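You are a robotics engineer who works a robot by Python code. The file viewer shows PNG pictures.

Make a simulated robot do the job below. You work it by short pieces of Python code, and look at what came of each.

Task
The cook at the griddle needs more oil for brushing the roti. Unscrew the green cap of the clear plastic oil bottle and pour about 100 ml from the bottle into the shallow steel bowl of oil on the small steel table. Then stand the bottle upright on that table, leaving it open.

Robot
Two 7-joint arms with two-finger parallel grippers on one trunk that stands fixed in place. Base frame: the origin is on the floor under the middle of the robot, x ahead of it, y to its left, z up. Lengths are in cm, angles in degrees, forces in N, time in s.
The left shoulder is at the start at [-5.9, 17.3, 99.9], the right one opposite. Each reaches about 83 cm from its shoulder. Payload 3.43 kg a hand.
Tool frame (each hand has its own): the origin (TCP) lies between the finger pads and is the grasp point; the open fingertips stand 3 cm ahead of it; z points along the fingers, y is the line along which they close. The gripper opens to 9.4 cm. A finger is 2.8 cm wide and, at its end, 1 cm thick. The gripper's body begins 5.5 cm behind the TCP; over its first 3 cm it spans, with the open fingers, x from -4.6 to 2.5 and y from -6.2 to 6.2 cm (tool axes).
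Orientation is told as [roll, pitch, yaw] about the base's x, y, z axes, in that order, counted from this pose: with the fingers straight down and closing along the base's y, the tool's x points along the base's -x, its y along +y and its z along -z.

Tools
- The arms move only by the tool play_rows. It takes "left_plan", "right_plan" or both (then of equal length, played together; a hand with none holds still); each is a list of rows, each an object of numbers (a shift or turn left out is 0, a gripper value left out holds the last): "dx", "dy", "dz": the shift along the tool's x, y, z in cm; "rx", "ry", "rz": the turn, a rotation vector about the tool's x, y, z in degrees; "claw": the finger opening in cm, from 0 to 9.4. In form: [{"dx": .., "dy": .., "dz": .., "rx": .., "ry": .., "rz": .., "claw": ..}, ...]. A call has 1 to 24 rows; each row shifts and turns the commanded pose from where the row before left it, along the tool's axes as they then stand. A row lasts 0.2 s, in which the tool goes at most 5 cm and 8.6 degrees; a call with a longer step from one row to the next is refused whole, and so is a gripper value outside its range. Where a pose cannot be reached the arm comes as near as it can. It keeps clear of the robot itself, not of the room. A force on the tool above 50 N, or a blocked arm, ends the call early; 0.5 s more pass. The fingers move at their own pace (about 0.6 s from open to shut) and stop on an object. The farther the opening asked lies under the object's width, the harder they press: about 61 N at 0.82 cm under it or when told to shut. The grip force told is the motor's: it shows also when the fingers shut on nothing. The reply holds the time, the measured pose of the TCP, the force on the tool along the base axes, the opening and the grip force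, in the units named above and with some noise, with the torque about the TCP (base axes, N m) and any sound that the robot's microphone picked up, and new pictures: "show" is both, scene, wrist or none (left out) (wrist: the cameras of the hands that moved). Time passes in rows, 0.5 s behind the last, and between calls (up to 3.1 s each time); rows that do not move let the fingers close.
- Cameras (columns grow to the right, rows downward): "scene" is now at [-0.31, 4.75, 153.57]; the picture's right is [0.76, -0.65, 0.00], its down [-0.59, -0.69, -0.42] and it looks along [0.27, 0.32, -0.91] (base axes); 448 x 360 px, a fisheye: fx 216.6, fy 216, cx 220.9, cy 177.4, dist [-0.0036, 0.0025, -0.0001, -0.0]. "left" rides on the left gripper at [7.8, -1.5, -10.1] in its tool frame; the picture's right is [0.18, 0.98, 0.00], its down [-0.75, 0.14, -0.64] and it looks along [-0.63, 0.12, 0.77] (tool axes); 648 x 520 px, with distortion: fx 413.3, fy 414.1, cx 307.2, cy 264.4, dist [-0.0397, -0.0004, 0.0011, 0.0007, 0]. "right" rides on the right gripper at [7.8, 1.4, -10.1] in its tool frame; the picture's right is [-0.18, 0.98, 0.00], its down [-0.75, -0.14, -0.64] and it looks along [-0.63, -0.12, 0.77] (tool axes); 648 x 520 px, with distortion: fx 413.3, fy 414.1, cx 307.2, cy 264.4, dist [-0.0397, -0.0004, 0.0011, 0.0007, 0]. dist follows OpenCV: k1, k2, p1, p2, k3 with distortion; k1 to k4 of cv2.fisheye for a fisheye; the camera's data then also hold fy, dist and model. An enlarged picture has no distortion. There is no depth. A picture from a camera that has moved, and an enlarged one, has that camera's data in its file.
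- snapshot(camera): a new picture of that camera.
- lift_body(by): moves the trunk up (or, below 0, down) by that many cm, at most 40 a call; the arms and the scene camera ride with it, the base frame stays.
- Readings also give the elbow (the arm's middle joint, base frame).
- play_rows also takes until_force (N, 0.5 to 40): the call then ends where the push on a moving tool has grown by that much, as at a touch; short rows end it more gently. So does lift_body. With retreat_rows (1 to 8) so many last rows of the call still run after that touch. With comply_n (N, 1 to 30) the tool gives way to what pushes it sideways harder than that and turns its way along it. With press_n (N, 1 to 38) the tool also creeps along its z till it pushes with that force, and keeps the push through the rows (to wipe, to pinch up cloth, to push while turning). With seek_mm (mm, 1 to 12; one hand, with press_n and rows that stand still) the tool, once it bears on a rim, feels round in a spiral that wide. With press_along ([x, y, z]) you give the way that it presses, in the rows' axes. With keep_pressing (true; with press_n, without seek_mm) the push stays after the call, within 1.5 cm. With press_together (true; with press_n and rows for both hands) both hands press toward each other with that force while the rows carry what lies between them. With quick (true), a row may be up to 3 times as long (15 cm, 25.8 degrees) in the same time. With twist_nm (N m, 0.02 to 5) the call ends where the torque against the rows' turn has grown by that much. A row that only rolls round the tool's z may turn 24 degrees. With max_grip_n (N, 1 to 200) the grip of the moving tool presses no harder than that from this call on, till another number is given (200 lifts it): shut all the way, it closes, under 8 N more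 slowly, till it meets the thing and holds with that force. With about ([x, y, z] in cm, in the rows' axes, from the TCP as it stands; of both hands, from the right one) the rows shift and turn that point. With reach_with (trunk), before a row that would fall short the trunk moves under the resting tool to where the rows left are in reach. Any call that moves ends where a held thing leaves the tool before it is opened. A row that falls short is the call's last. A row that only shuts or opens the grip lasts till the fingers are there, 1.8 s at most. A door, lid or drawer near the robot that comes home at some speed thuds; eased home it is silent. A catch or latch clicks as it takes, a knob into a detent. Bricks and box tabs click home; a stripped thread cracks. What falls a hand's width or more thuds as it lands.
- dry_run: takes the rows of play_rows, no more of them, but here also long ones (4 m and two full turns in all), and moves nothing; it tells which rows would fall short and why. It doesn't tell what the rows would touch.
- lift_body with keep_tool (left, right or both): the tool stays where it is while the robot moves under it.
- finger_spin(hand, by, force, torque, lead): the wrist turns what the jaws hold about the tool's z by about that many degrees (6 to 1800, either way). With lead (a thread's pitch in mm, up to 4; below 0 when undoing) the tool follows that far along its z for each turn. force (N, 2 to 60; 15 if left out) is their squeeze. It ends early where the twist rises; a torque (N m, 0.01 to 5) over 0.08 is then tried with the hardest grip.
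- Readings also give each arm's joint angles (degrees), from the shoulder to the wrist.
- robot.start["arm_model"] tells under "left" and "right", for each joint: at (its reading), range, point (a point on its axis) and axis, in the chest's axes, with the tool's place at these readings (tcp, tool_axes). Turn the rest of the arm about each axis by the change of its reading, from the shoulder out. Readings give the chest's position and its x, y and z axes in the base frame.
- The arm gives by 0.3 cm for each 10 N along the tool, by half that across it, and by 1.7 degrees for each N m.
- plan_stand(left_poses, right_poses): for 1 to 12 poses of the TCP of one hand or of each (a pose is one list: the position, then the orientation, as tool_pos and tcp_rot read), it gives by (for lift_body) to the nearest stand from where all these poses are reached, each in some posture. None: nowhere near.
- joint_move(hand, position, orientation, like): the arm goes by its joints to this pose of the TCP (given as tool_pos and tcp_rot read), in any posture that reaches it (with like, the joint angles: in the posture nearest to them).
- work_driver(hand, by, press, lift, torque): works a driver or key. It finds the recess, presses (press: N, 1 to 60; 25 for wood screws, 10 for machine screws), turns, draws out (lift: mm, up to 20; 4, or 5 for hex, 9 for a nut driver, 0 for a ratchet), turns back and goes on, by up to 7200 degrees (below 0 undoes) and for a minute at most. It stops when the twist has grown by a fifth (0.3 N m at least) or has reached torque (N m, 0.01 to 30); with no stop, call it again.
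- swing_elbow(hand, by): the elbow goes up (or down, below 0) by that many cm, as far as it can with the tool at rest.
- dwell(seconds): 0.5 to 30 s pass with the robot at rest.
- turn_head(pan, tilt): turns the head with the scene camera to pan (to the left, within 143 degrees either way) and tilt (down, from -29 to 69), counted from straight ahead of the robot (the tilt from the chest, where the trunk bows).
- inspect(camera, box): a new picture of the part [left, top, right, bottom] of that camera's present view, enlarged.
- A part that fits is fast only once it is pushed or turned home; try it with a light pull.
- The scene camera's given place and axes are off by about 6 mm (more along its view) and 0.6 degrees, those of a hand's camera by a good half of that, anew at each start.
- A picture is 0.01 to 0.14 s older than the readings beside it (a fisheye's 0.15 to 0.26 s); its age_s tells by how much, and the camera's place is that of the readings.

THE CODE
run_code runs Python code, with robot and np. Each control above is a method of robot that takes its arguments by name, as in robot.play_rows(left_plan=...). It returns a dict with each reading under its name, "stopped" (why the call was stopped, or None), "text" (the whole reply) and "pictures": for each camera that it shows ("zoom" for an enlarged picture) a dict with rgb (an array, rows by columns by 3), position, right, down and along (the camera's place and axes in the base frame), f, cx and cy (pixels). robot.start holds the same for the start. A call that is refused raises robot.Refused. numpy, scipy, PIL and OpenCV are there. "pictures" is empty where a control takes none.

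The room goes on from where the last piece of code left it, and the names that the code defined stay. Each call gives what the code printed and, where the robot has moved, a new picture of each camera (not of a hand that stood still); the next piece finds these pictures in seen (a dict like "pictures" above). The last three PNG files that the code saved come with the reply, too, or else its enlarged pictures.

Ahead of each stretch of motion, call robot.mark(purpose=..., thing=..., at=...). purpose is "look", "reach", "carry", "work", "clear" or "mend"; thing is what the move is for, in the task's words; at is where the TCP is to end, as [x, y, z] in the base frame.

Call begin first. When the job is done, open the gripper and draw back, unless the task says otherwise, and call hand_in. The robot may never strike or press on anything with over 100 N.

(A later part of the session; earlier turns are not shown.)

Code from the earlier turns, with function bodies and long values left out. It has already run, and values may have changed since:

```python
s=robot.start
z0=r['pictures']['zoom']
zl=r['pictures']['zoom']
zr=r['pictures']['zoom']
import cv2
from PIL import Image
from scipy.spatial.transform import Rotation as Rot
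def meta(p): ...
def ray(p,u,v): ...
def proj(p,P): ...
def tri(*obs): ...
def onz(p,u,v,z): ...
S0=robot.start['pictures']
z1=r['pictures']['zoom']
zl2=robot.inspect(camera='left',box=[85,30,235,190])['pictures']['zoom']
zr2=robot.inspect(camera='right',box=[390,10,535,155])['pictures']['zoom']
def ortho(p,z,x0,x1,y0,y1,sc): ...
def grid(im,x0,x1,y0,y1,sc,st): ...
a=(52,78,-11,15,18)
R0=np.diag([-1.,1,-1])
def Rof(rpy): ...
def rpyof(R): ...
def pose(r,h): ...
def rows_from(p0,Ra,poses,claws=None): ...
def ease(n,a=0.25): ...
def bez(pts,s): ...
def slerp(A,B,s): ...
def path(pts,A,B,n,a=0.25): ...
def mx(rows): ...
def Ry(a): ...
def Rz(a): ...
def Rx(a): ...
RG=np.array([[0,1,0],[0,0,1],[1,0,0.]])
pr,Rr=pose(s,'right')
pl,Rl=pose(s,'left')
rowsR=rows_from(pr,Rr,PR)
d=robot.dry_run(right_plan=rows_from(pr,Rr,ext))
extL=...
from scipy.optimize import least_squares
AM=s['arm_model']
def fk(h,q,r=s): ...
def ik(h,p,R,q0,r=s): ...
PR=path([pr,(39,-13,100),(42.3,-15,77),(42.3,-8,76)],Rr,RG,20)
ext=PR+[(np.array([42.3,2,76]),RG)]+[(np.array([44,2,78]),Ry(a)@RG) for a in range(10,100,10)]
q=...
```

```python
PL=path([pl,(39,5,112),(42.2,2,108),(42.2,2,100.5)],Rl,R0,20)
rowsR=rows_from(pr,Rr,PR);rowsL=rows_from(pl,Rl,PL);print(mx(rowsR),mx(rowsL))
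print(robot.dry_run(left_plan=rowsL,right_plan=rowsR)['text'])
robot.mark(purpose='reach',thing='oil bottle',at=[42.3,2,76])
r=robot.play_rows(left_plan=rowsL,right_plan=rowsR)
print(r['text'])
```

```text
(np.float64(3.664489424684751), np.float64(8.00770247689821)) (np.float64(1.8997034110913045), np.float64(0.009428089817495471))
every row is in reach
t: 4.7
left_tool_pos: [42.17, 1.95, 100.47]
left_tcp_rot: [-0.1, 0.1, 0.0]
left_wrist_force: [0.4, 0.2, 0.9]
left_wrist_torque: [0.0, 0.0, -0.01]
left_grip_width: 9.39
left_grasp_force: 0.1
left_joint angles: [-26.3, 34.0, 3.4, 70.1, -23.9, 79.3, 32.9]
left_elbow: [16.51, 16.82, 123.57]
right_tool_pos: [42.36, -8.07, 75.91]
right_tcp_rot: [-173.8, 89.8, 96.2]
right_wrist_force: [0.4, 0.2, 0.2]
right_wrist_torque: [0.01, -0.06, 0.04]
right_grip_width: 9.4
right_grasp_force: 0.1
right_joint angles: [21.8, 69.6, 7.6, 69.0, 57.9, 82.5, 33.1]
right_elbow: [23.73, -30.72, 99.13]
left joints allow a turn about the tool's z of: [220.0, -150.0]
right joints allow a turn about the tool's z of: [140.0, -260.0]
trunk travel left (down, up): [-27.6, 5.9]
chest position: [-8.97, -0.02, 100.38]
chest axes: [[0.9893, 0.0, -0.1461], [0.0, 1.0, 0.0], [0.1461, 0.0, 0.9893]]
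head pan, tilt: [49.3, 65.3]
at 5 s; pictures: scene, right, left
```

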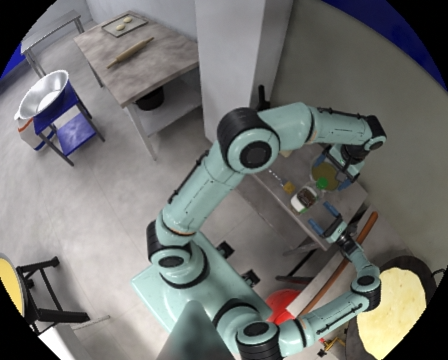

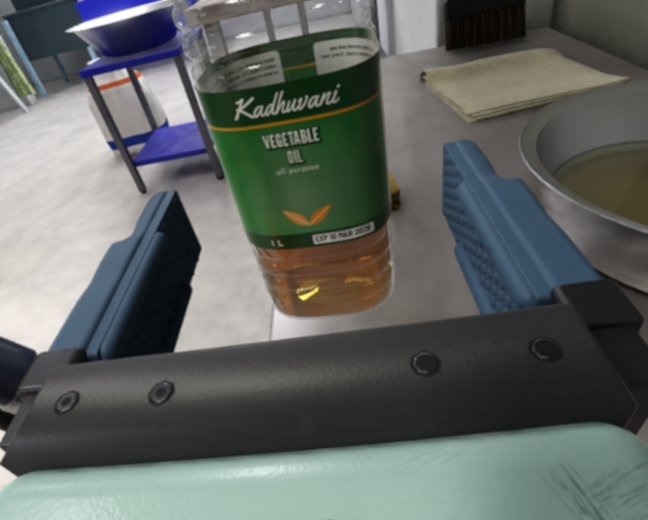

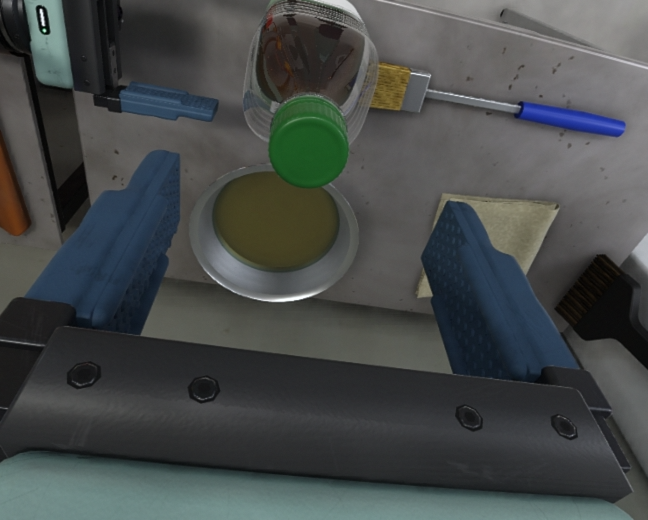

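```python
S1=dict(seen);r1=r
zc=robot.inspect(camera='left',box=[250,80,370,200])['pictures']['zoom']
zs=robot.inspect(camera='scene',box=[280,160,360,240])['pictures']['zoom']
zb1=robot.inspect(camera='left',box=[180,150,370,310])['pictures']['zoom']
zbr1=robot.inspect(camera='right',box=[500,70,648,290])['pictures']['zoom']
zrb=robot.inspect(camera='right',box=[160,0,420,330])['pictures']['zoom']
def sq(c,a,z,n=4,yaw=0,N=120):
    t=np.linspace(0,2*np.pi,N);x=a*np.sign(np.cos(t))*abs(np.cos(t))**(2/n);y=a*np.sign(np.sin(t))*abs(np.sin(t))**(2/n)
    return np.stack([x,y,0*t],1)@Rz(yaw).T+[c[0],c[1],z]
def over(p,curves,sc=2):
    im=cv2.resize(p['rgb'],None,fx=sc,fy=sc,interpolation=cv2.INTER_CUBIC)
    for c in curves:
        for u,v in (proj(p,c)+.5)*sc-.5:
            if abs(u)<1e4 and abs(v)<1e4: cv2.circle(im,(int(round(u)),int(round(v))),1,(255,0,255),-1)
    return im
c=(42.3,2.0)
cur=[sq(c,3.95,78.6),sq(c,3.95,71.2),sq(c,1.75,93.1,2),sq(c,1.75,91.3,2)]
Image.fromarray(over(zrb,cur)).save('a.png');Image.fromarray(over(zc,cur)).save('b.png');Image.fromarray(over(zs,cur,3)).save('c.png')
print(tri((zl2,387/2,873/2),(zr2,925/2,855/2),(S1['left'],309,153)))
```

```text
(array([42.26,  1.89, 93.47]), [0.21, 0.36, 0.15])
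at 5 s; pictures: a.png, b.png, c.png
```

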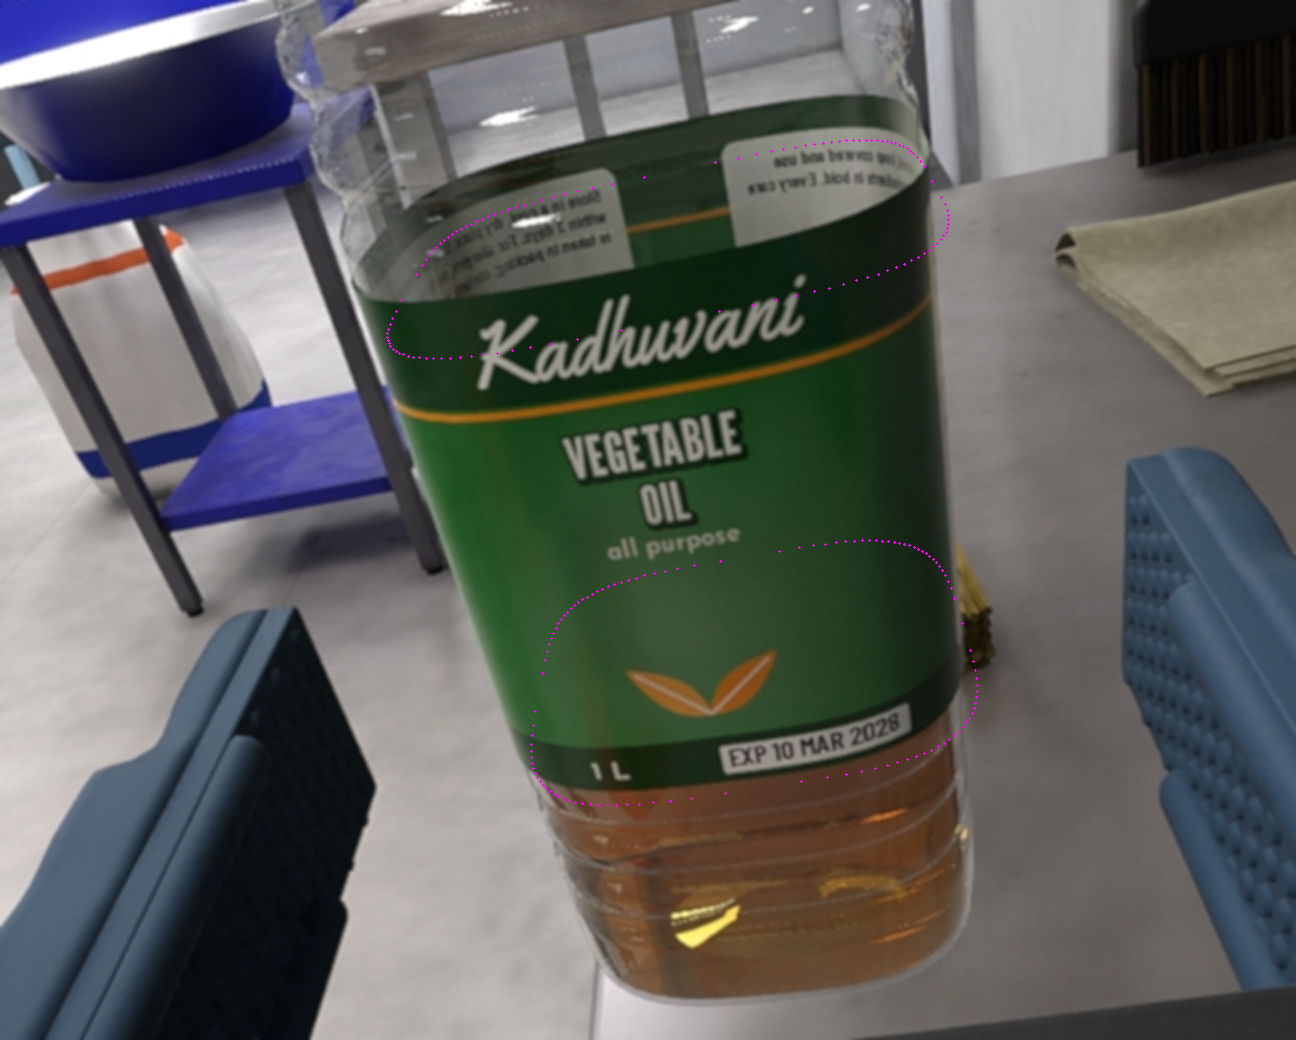

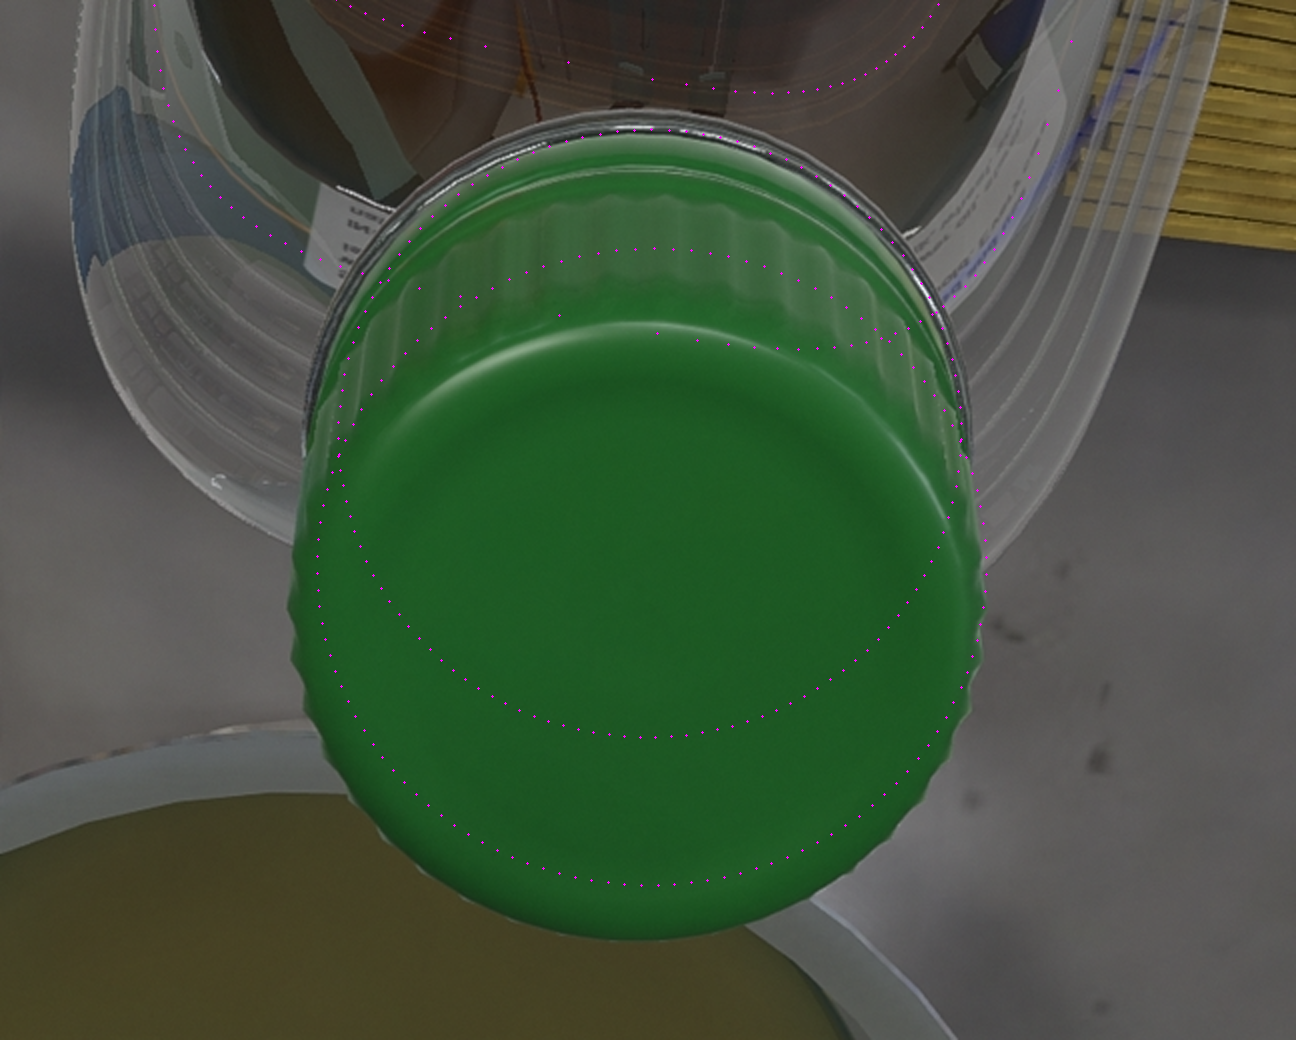

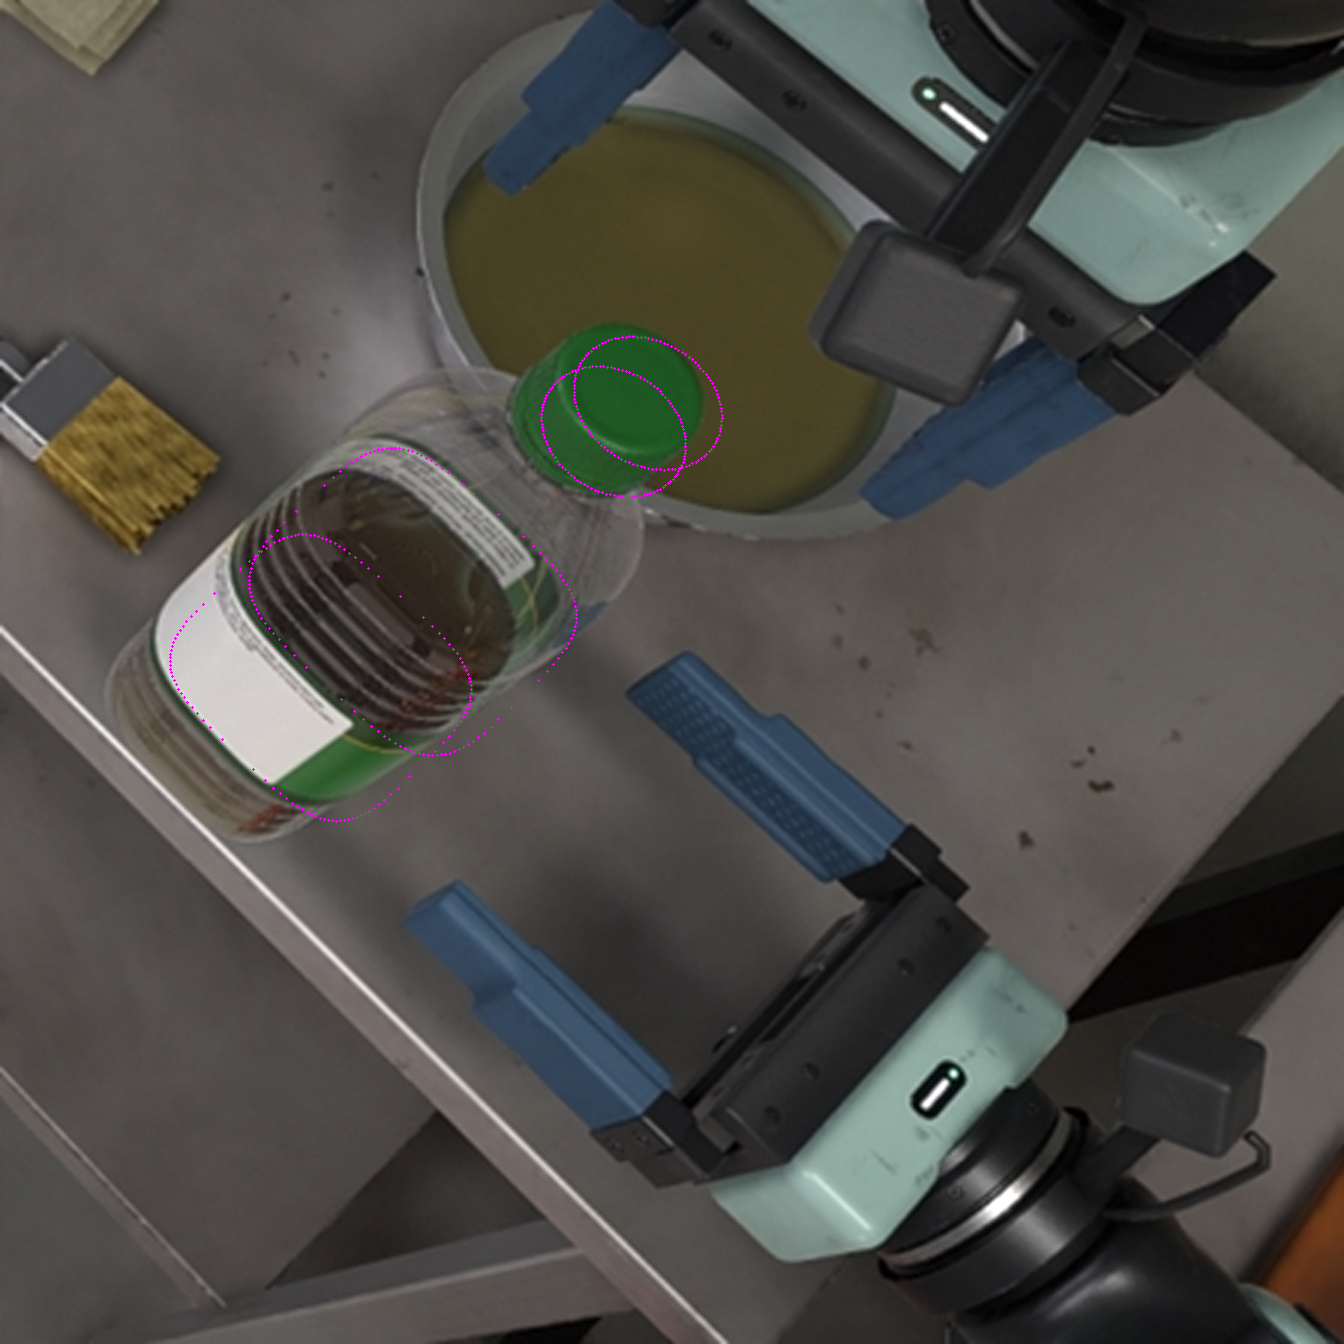

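```python
fl1=robot.inspect(camera='left',box=[120,130,230,250])['pictures']['zoom']
fl2=robot.inspect(camera='left',box=[390,180,500,300])['pictures']['zoom']
Image.fromarray(np.hstack([fl1['rgb'],fl2['rgb']])).save('a.png')
zk=robot.inspect(camera='left',box=[360,0,640,230])['pictures']['zoom']
zk2=robot.inspect(camera='left',box=[80,0,380,240])['pictures']['zoom']
Image.fromarray(np.hstack([zk['rgb'],zk2['rgb']])).save('b.png')
Image.fromarray(np.hstack([zb1['rgb'],zbr1['rgb']])).save('c.png')
pl1,Rl1=pose(r1,'left');pr1,Rr1=pose(r1,'right')
for p,pp,RR,sy in [(fl1,pl1,Rl1,-1),(fl2,pl1,Rl1,1),(zrb,pr1,Rr1,-1),(zrb,pr1,Rr1,1)]:
    print(proj(p,[pp+RR@[w,sy*4.7,3] for w in (1.2,0,-1.2)]).round(1).tolist())
```

```text
[[344.1, 51.0], [345.8, 188.6], [347.3, 312.6]]
[[319.1, 31.4], [265.1, 150.2], [216.1, 258.0]]
[[143.0, 307.2], [162.1, 349.4], [179.5, 387.8]]
[[553.7, 236.4], [552.9, 285.6], [552.2, 329.8]]
at 5 s; pictures: a.png, b.png, c.png
```

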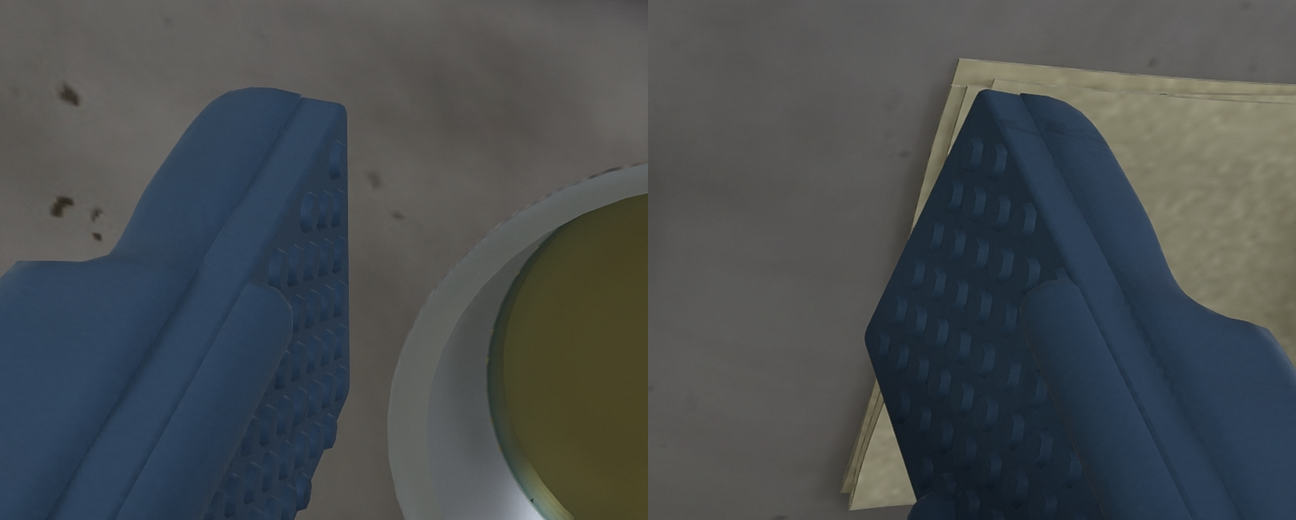

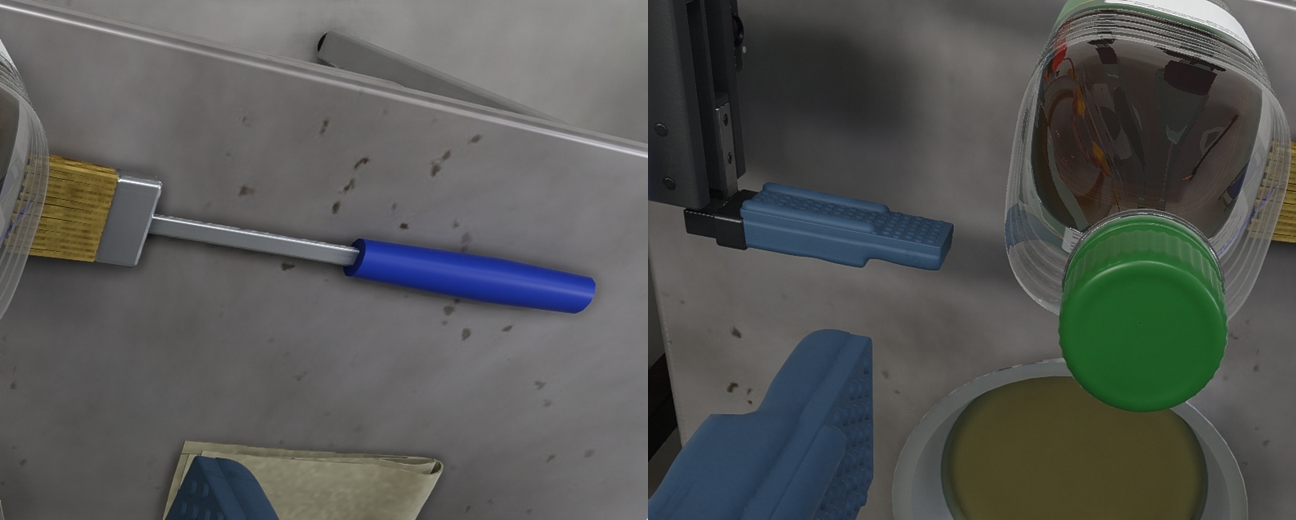

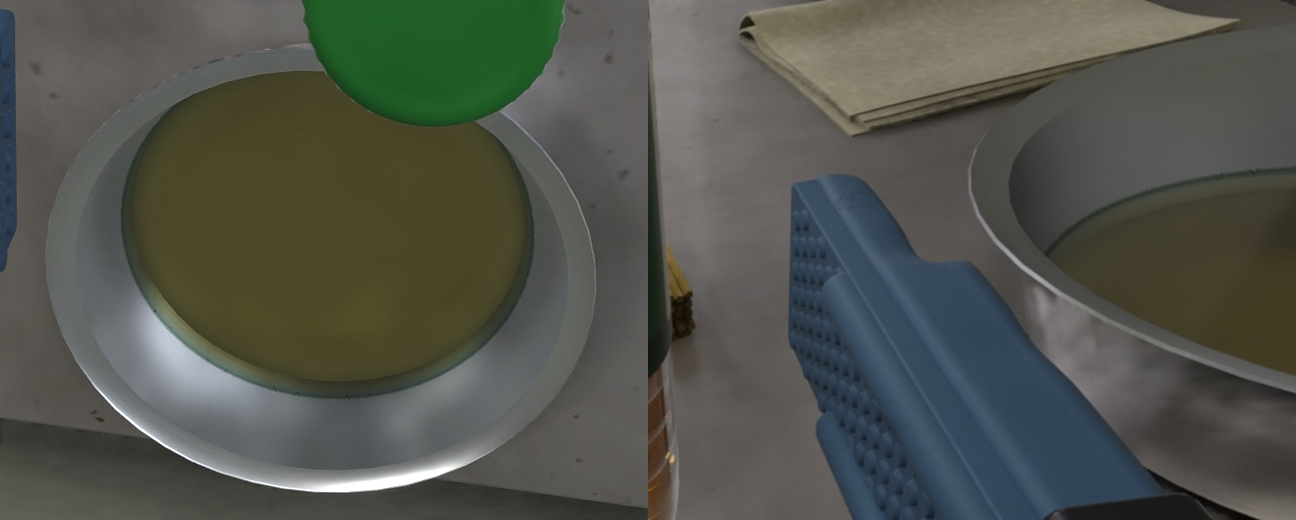

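```python
def corr(p,o):
    A=np.array([p['right'],p['down'],p['along']],float).T
    B=A@Rot.from_rotvec(o[3:],degrees=True).as_matrix()
    q=dict(p);q['position']=np.array(p['position'])+A@o[:3];q['right'],q['down'],q['along']=B.T;return q
L,Rg,Sc=0,1,2
feats={
'lt':[(L,zl2,285,101.5),(Rg,zr2,227,128.5),(Sc,z1,130,314)],
'lb':[(L,zl2,342.5,53.5),(Rg,zr2,182,86),(Sc,z1,101.3,336.7)],
'lt2':[(L,zl2,475.5,237),(Rg,zr2,426.5,200),(Rg,zrb,305.5,85.5)],
'lt3':[(L,zl2,288.5,335),(Rg,zr2,216,382.5),(Sc,z1,196.7,257.3),(L,zc,152,132.5)],
'lt4':[(Rg,zr2,417,265.5),(Rg,zrb,361.5,72.5)],
'cap':[(L,zl2,193.5,436.5),(Rg,zr2,462.5,427.5),(Sc,z1,232.7,191.7),(L,zc,317.5,308)],
'corner':[(Sc,z0,223,446),(L,S0['left'],3,3),(Rg,S0['right'],251,52)],
'ferr':[(Sc,z0,75,217),(L,zl,526,215),(Rg,zr,445,153),(L,zk,137,266)],
'ferr2':[(L,zl,530,156),(Rg,zr,450,94),(L,zk,161,181)],
'cloth':[(Sc,z1,104/3,228/3),(L,zl,587,332),(Rg,zr,507,253),(L,fl2,960-648,58),(Rg,zbr1,852-648,136)],
'cloth2':[(Sc,z0,133,93),(L,zl,583,490),(Rg,zr,506,426),(L,fl2,849-648,510),(Rg,zbr1,1240-648,19)],
'spot1':[(Sc,z1,1135/3,1073/3),(L,zl2,13,414.5),(L,fl1,69,94)],
'spot2':[(Sc,z1,1218/3,1013/3),(L,zl2,14.5,479),(L,fl1,61,206),(Rg,zr,33,390)],
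'spot3':[(Sc,z1,1208/3,974/3),(L,zl2,37,495),(L,fl1,97,236),(Rg,zr,44,392)],
}
known=[(L,fl1,346,102,pl1,Rl1,1,-1),(L,fl1,349,390,pl1,Rl1,-1,-1),(L,fl2,981-648,89,pl1,Rl1,1,1),(L,fl2,864-648,338,pl1,Rl1,-1,1),
(Rg,zrb,147.5,303.5,pr1,Rr1,1,-1),(Rg,zrb,188,394,pr1,Rr1,-1,-1),(Rg,zrb,563.5,230,pr1,Rr1,1,1),(Rg,zrb,561,337,pr1,Rr1,-1,1),
(L,zk2,954-648,224,pr1,Rr1,-1,1),(L,zk2,944-648,246,pr1,Rr1,1,1),(Sc,zs,626/3,692/3,pr1,Rr1,-1,1),(Sc,zs,458/3,880/3,pr1,Rr1,1,-1),(Sc,zs,861/3,495/3,pl1,Rl1,1,-1),(Sc,zs,514/3,196/3,pl1,Rl1,1,1)]
names=list(feats)
x0=np.r_[np.zeros(18),1.3,3.0,np.concatenate([tri(*[o[1:] for o in feats[n]])[0] for n in names])]
def res(x):
    O=x[:18].reshape(3,6);w,tz=x[18:20];P=x[20:].reshape(-1,3);e=[]
    def add(c,p,u,v,X):
        q=corr(p,O[c]);d=np.linalg.norm(X-q['position'])
        e.extend((proj(q,X)[0]-[u,v])/np.hypot(1.2,p['f']*np.hypot(.05/d,.001)))
    for n,X in zip(names,P):
        for c,p,u,v in feats[n]: add(c,p,u,v,X)
    for c,p,u,v,pp,RR,sx,sy in known: add(c,p,u,v,pp+RR@[sx*w,sy*4.7,tz])
    e.extend((O/np.array([[.3]*6,[.3]*6,[.55]*6])).ravel());e.append((tz-3)/.1)
    return np.array(e)
o=least_squares(res,x0);OFF=o.x[:18].reshape(3,6)
print(OFF.round(2),o.x[18:20],np.sqrt(np.mean(o.fun**2)),np.abs(o.fun).max())
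for n,X in zip(names,o.x[20:].reshape(-1,3)): print(n,X.round(2))
```

```text
[[ 0.02 -0.53  0.01  0.04 -0.25 -0.13]
 [-0.22 -0.    0.04  0.02  0.14  0.  ]
 [ 0.11  0.45  0.45 -0.26  0.4  -0.3 ]] [1.34610053 2.96077117] 0.6122324257404805 2.233296614310683
lt [38.1  -0.26 78.39]
lb [38.09 -0.23 71.9 ]
lt2 [41.16  5.8  78.81]
lt3 [45.78 -0.57 78.59]
lt4 [43.1   5.61 78.91]
cap [41.9   1.73 93.35]
corner [ 37.95 -21.71  65.73]
ferr [47.11 14.53 67.39]
ferr2 [43.18 14.29 67.18]
cloth [56.36 21.13 66.16]
cloth2 [73.01 23.92 67.03]
spot1 [ 57.96 -17.61  66.39]
spot2 [ 61.53 -18.25  66.28]
spot3 [ 62.21 -17.32  66.32]
at 5 s; pictures: none, as the robot has not moved
```

```python
c=(41.93,1.72)
cur=[sq(c,3.97,79.2,yaw=-2.3),sq(c,3.97,71.4,yaw=-2.3),sq(c,3.6,66,yaw=-2.3),sq(c,1.8,93.1,2),sq(c,1.8,91.3,2),sq(c,1.93,90.5,2)]
Image.fromarray(over(corr(zrb,OFF[Rg]),cur)).save('a.png');Image.fromarray(over(corr(zc,OFF[L]),cur)).save('b.png');Image.fromarray(over(corr(zr2,OFF[Rg]),cur,2)).save('c.png')
```

```text
at 5 s; pictures: a.png, b.png, c.png
```

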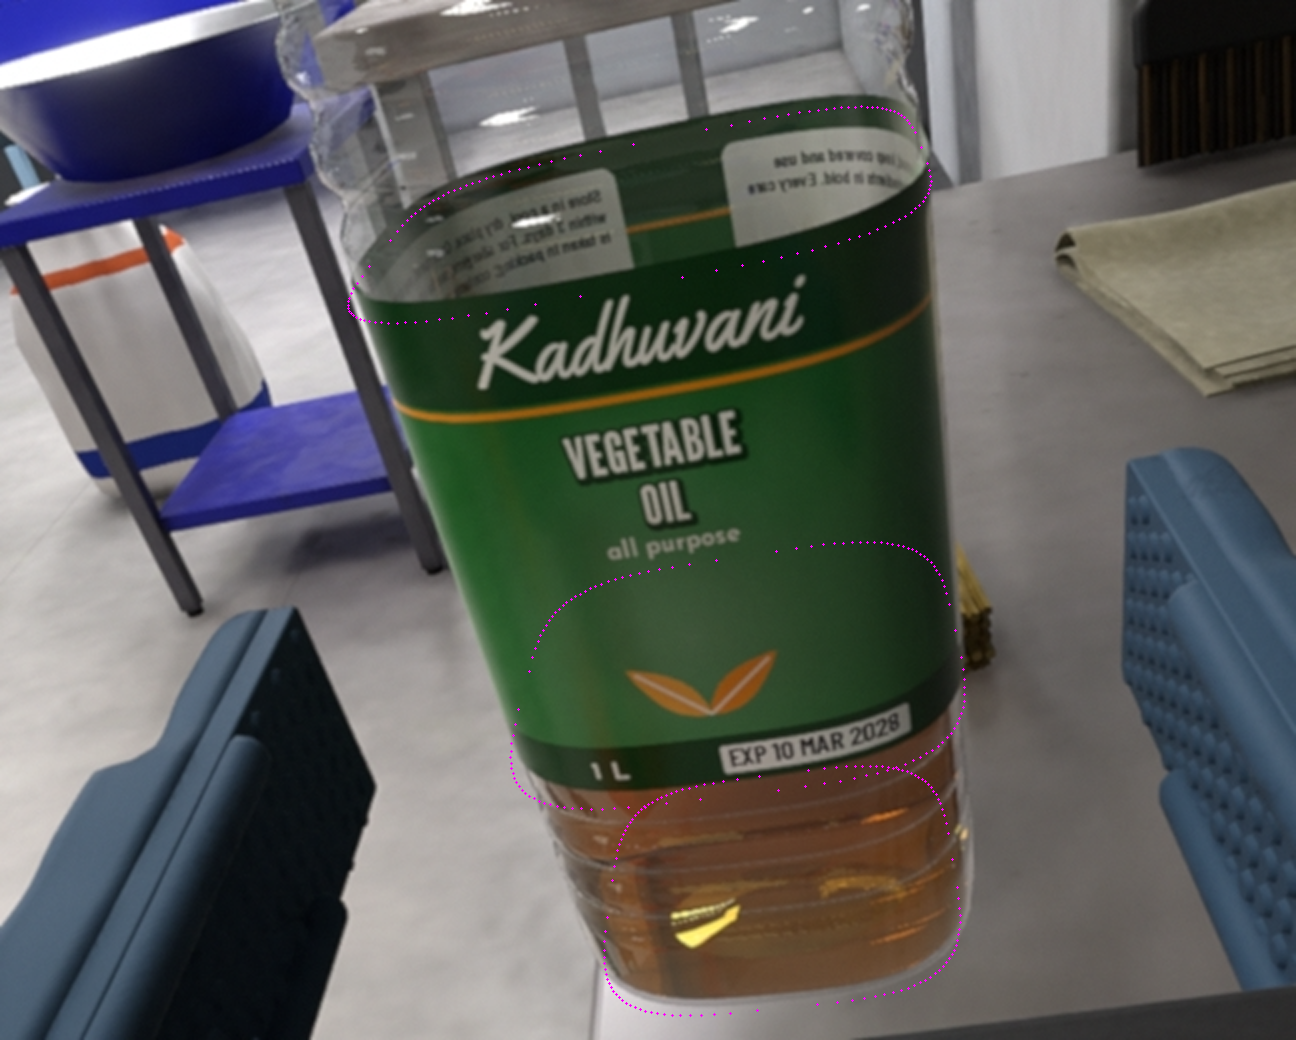

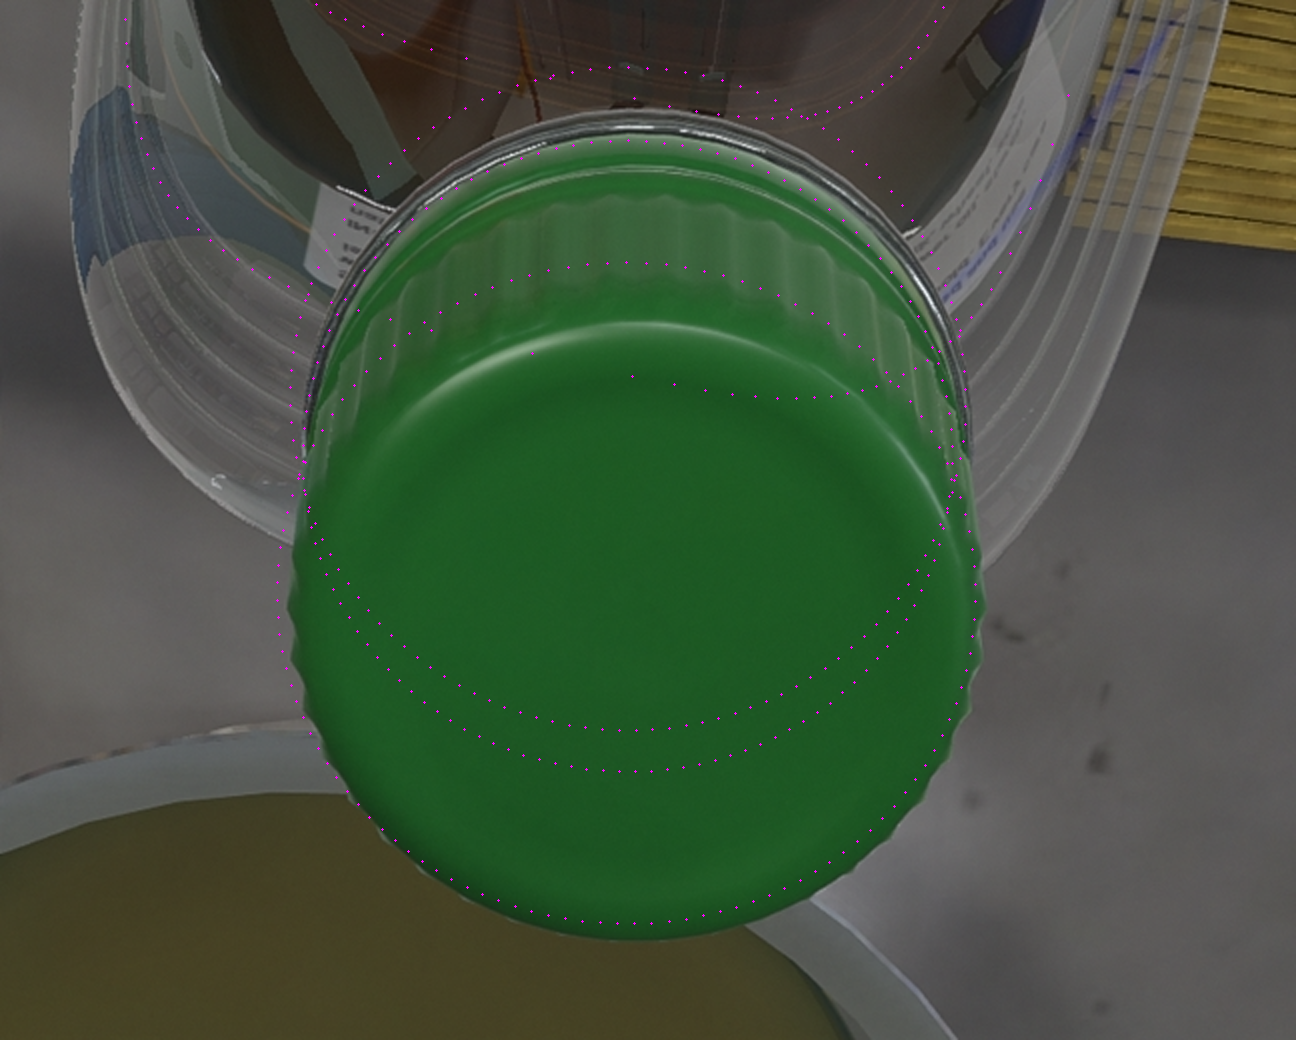

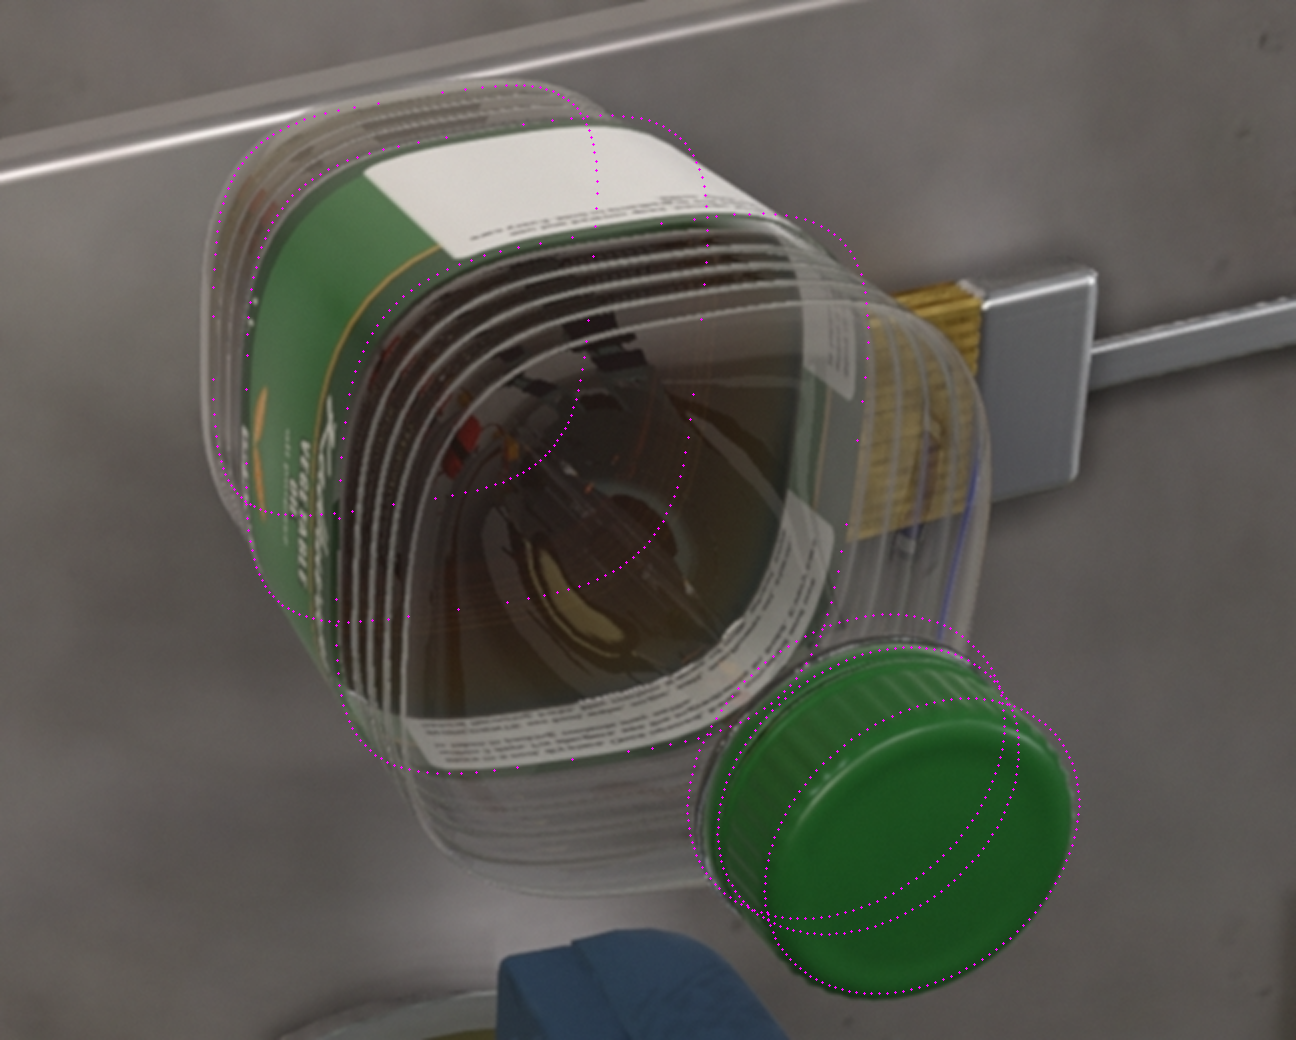

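```python
CMD={'right':PR[-1],'left':PL[-1]}
def brief(r,hs=('left','right')):
    print('t',r['t'],'stopped',r['stopped'])
    for l in r['text'].split('\n'):
        if any(k in l for k in ['elbow','chest axes','head pan','trunk travel']) or l.startswith('t:'): continue
        if any(l.startswith(h) for h in ('left','right') if h not in hs): continue
        print(' ',l)
def play(left=None,right=None,cl=None,cr=None,**kw):
    a={}
    if left: a['left_plan']=rows_from(*CMD['left'],left,cl)
    if right: a['right_plan']=rows_from(*CMD['right'],right,cr)
    r=robot.play_rows(**a,**kw)
    for h,P in (('left',left),('right',right)):
        if P: CMD[h]=pose(r,h) if r['stopped'] else P[-1]
    return r
RB=Rz(-2)@RG;G=np.array([41.95,1.75,76.5])
robot.mark(purpose='reach',thing='oil bottle',at=G.tolist())
P=path([CMD['right'][0],(41.75,-5.5,76.5),(41.8,-3,76.5),G],RG,RB,8)
r=play(right=P);brief(r,['right'])
if not r['stopped'] and np.linalg.norm(r['right_wrist_force'])<4:
    r=robot.play_rows(right_plan=[{'claw':0}],max_grip_n=35);brief(r,['right'])
rg=r
zc2=robot.inspect(camera='left',box=[250,80,370,200])['pictures']['zoom']
Image.fromarray(over(corr(zc2,OFF[L]),cur)).save('b.png')
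```

```text
t 6.9 stopped None
  right_tool_pos: [42.03, 1.64, 76.48]
  right_tcp_rot: [-178.7, 89.7, 89.5]
  right_wrist_force: [0.1, 0.2, 0.3]
  right_wrist_torque: [0.02, 0.01, 0.02]
  right_grip_width: 9.4
  right_grasp_force: 0.0
  right_joint angles: [15.7, 69.8, 12.3, 77.9, 64.2, 69.6, 27.7]
  right joints allow a turn about the tool's z of: [140.0, -260.0]
  chest position: [-8.97, -0.02, 100.38]
t 8.1 stopped None
  right_tool_pos: [42.04, 1.65, 76.59]
  right_tcp_rot: [168.1, 89.7, 76.3]
  right_wrist_force: [0.4, -0.5, 1.1]
  right_mean force: [0.76, 0.21, 0.26]
  right_wrist_torque: [-0.03, -0.02, 0.0]
  right_grip_width: 8.06
  right_grasp_force: 34.6
  right_joint angles: [15.7, 69.8, 12.4, 77.8, 64.2, 69.6, 27.7]
  right joints allow a turn about the tool's z of: [140.0, -260.0]
  chest position: [-8.97, -0.02, 100.38]
at 8 s; pictures: scene, right, b.png
```

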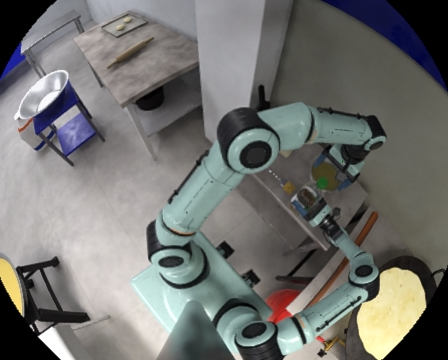

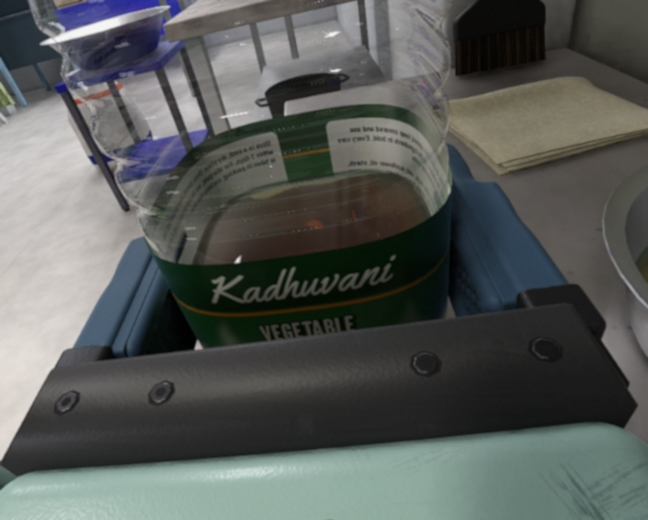

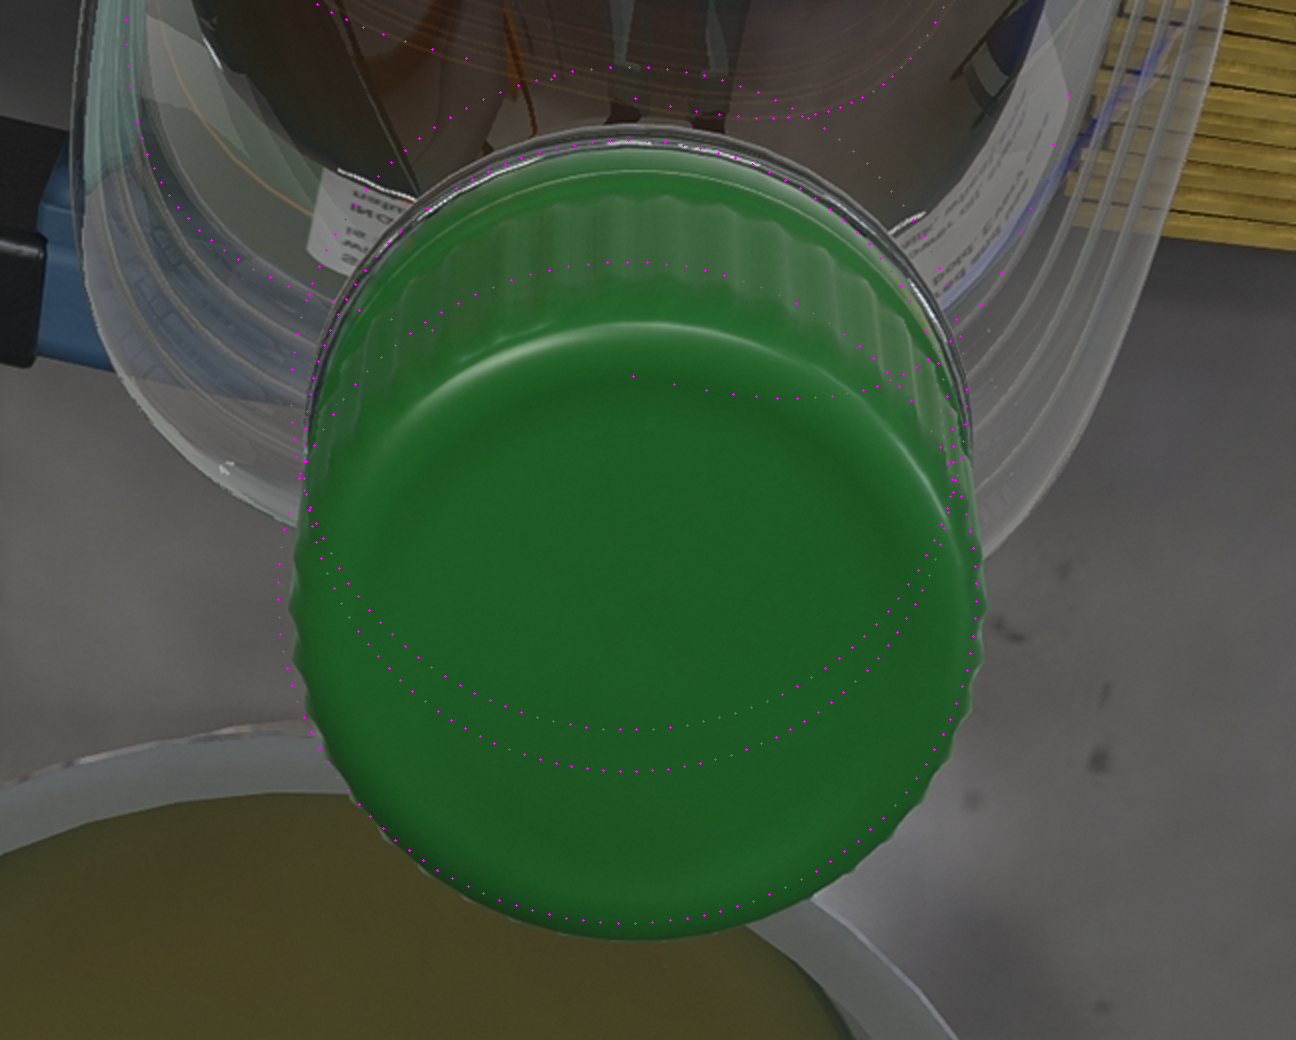

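```python
S2=dict(seen)
zrin0=robot.inspect(camera='right',box=[130,80,470,350])['pictures']['zoom']
C=np.array([42.0,1.78,94.7])
robot.mark(purpose='reach',thing='green cap',at=C.tolist())
P=path([CMD['left'][0],(42.0,1.78,98),C],R0,R0,6)
r=play(left=P,cl=[8.4,7.2,6,5.2,4.8,4.8]);brief(r)
zs2=robot.inspect(camera='scene',box=[290,150,360,220])['pictures']['zoom']
zc3=robot.inspect(camera='left',box=[200,100,420,300])['pictures']['zoom']
cur=[sq(C,1.75,93.1,2),sq(C,1.75,91.6,2)]
Image.fromarray(over(corr(zc3,OFF[L]),cur)).save('a.png');Image.fromarray(over(corr(zs2,OFF[Sc]),[],2)).save('b.png')
```

```text
t 9.8 stopped None
  left_tool_pos: [42.09, 1.88, 94.87]
  left_tcp_rot: [-0.1, 0.1, 0.0]
  left_wrist_force: [0.1, 0.0, -0.2]
  left_wrist_torque: [-0.01, -0.01, 0.0]
  left_grip_width: 4.79
  left_grasp_force: 0.1
  left_joint angles: [-24.7, 35.7, 2.5, 77.8, -24.7, 69.8, 34.6]
  right_tool_pos: [42.04, 1.65, 76.59]
  right_tcp_rot: [168.5, 89.6, 76.7]
  right_wrist_force: [-0.2, -0.6, 0.0]
  right_wrist_torque: [-0.04, -0.01, 0.0]
  right_grip_width: 8.07
  right_grasp_force: 33.4
  right_joint angles: [15.7, 69.8, 12.4, 77.8, 64.2, 69.6, 27.7]
  left joints allow a turn about the tool's z of: [220.0, -190.0]
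  chest position: [-8.97, -0.02, 100.38]
at 10 s; pictures: scene, left, a.png, b.png
```

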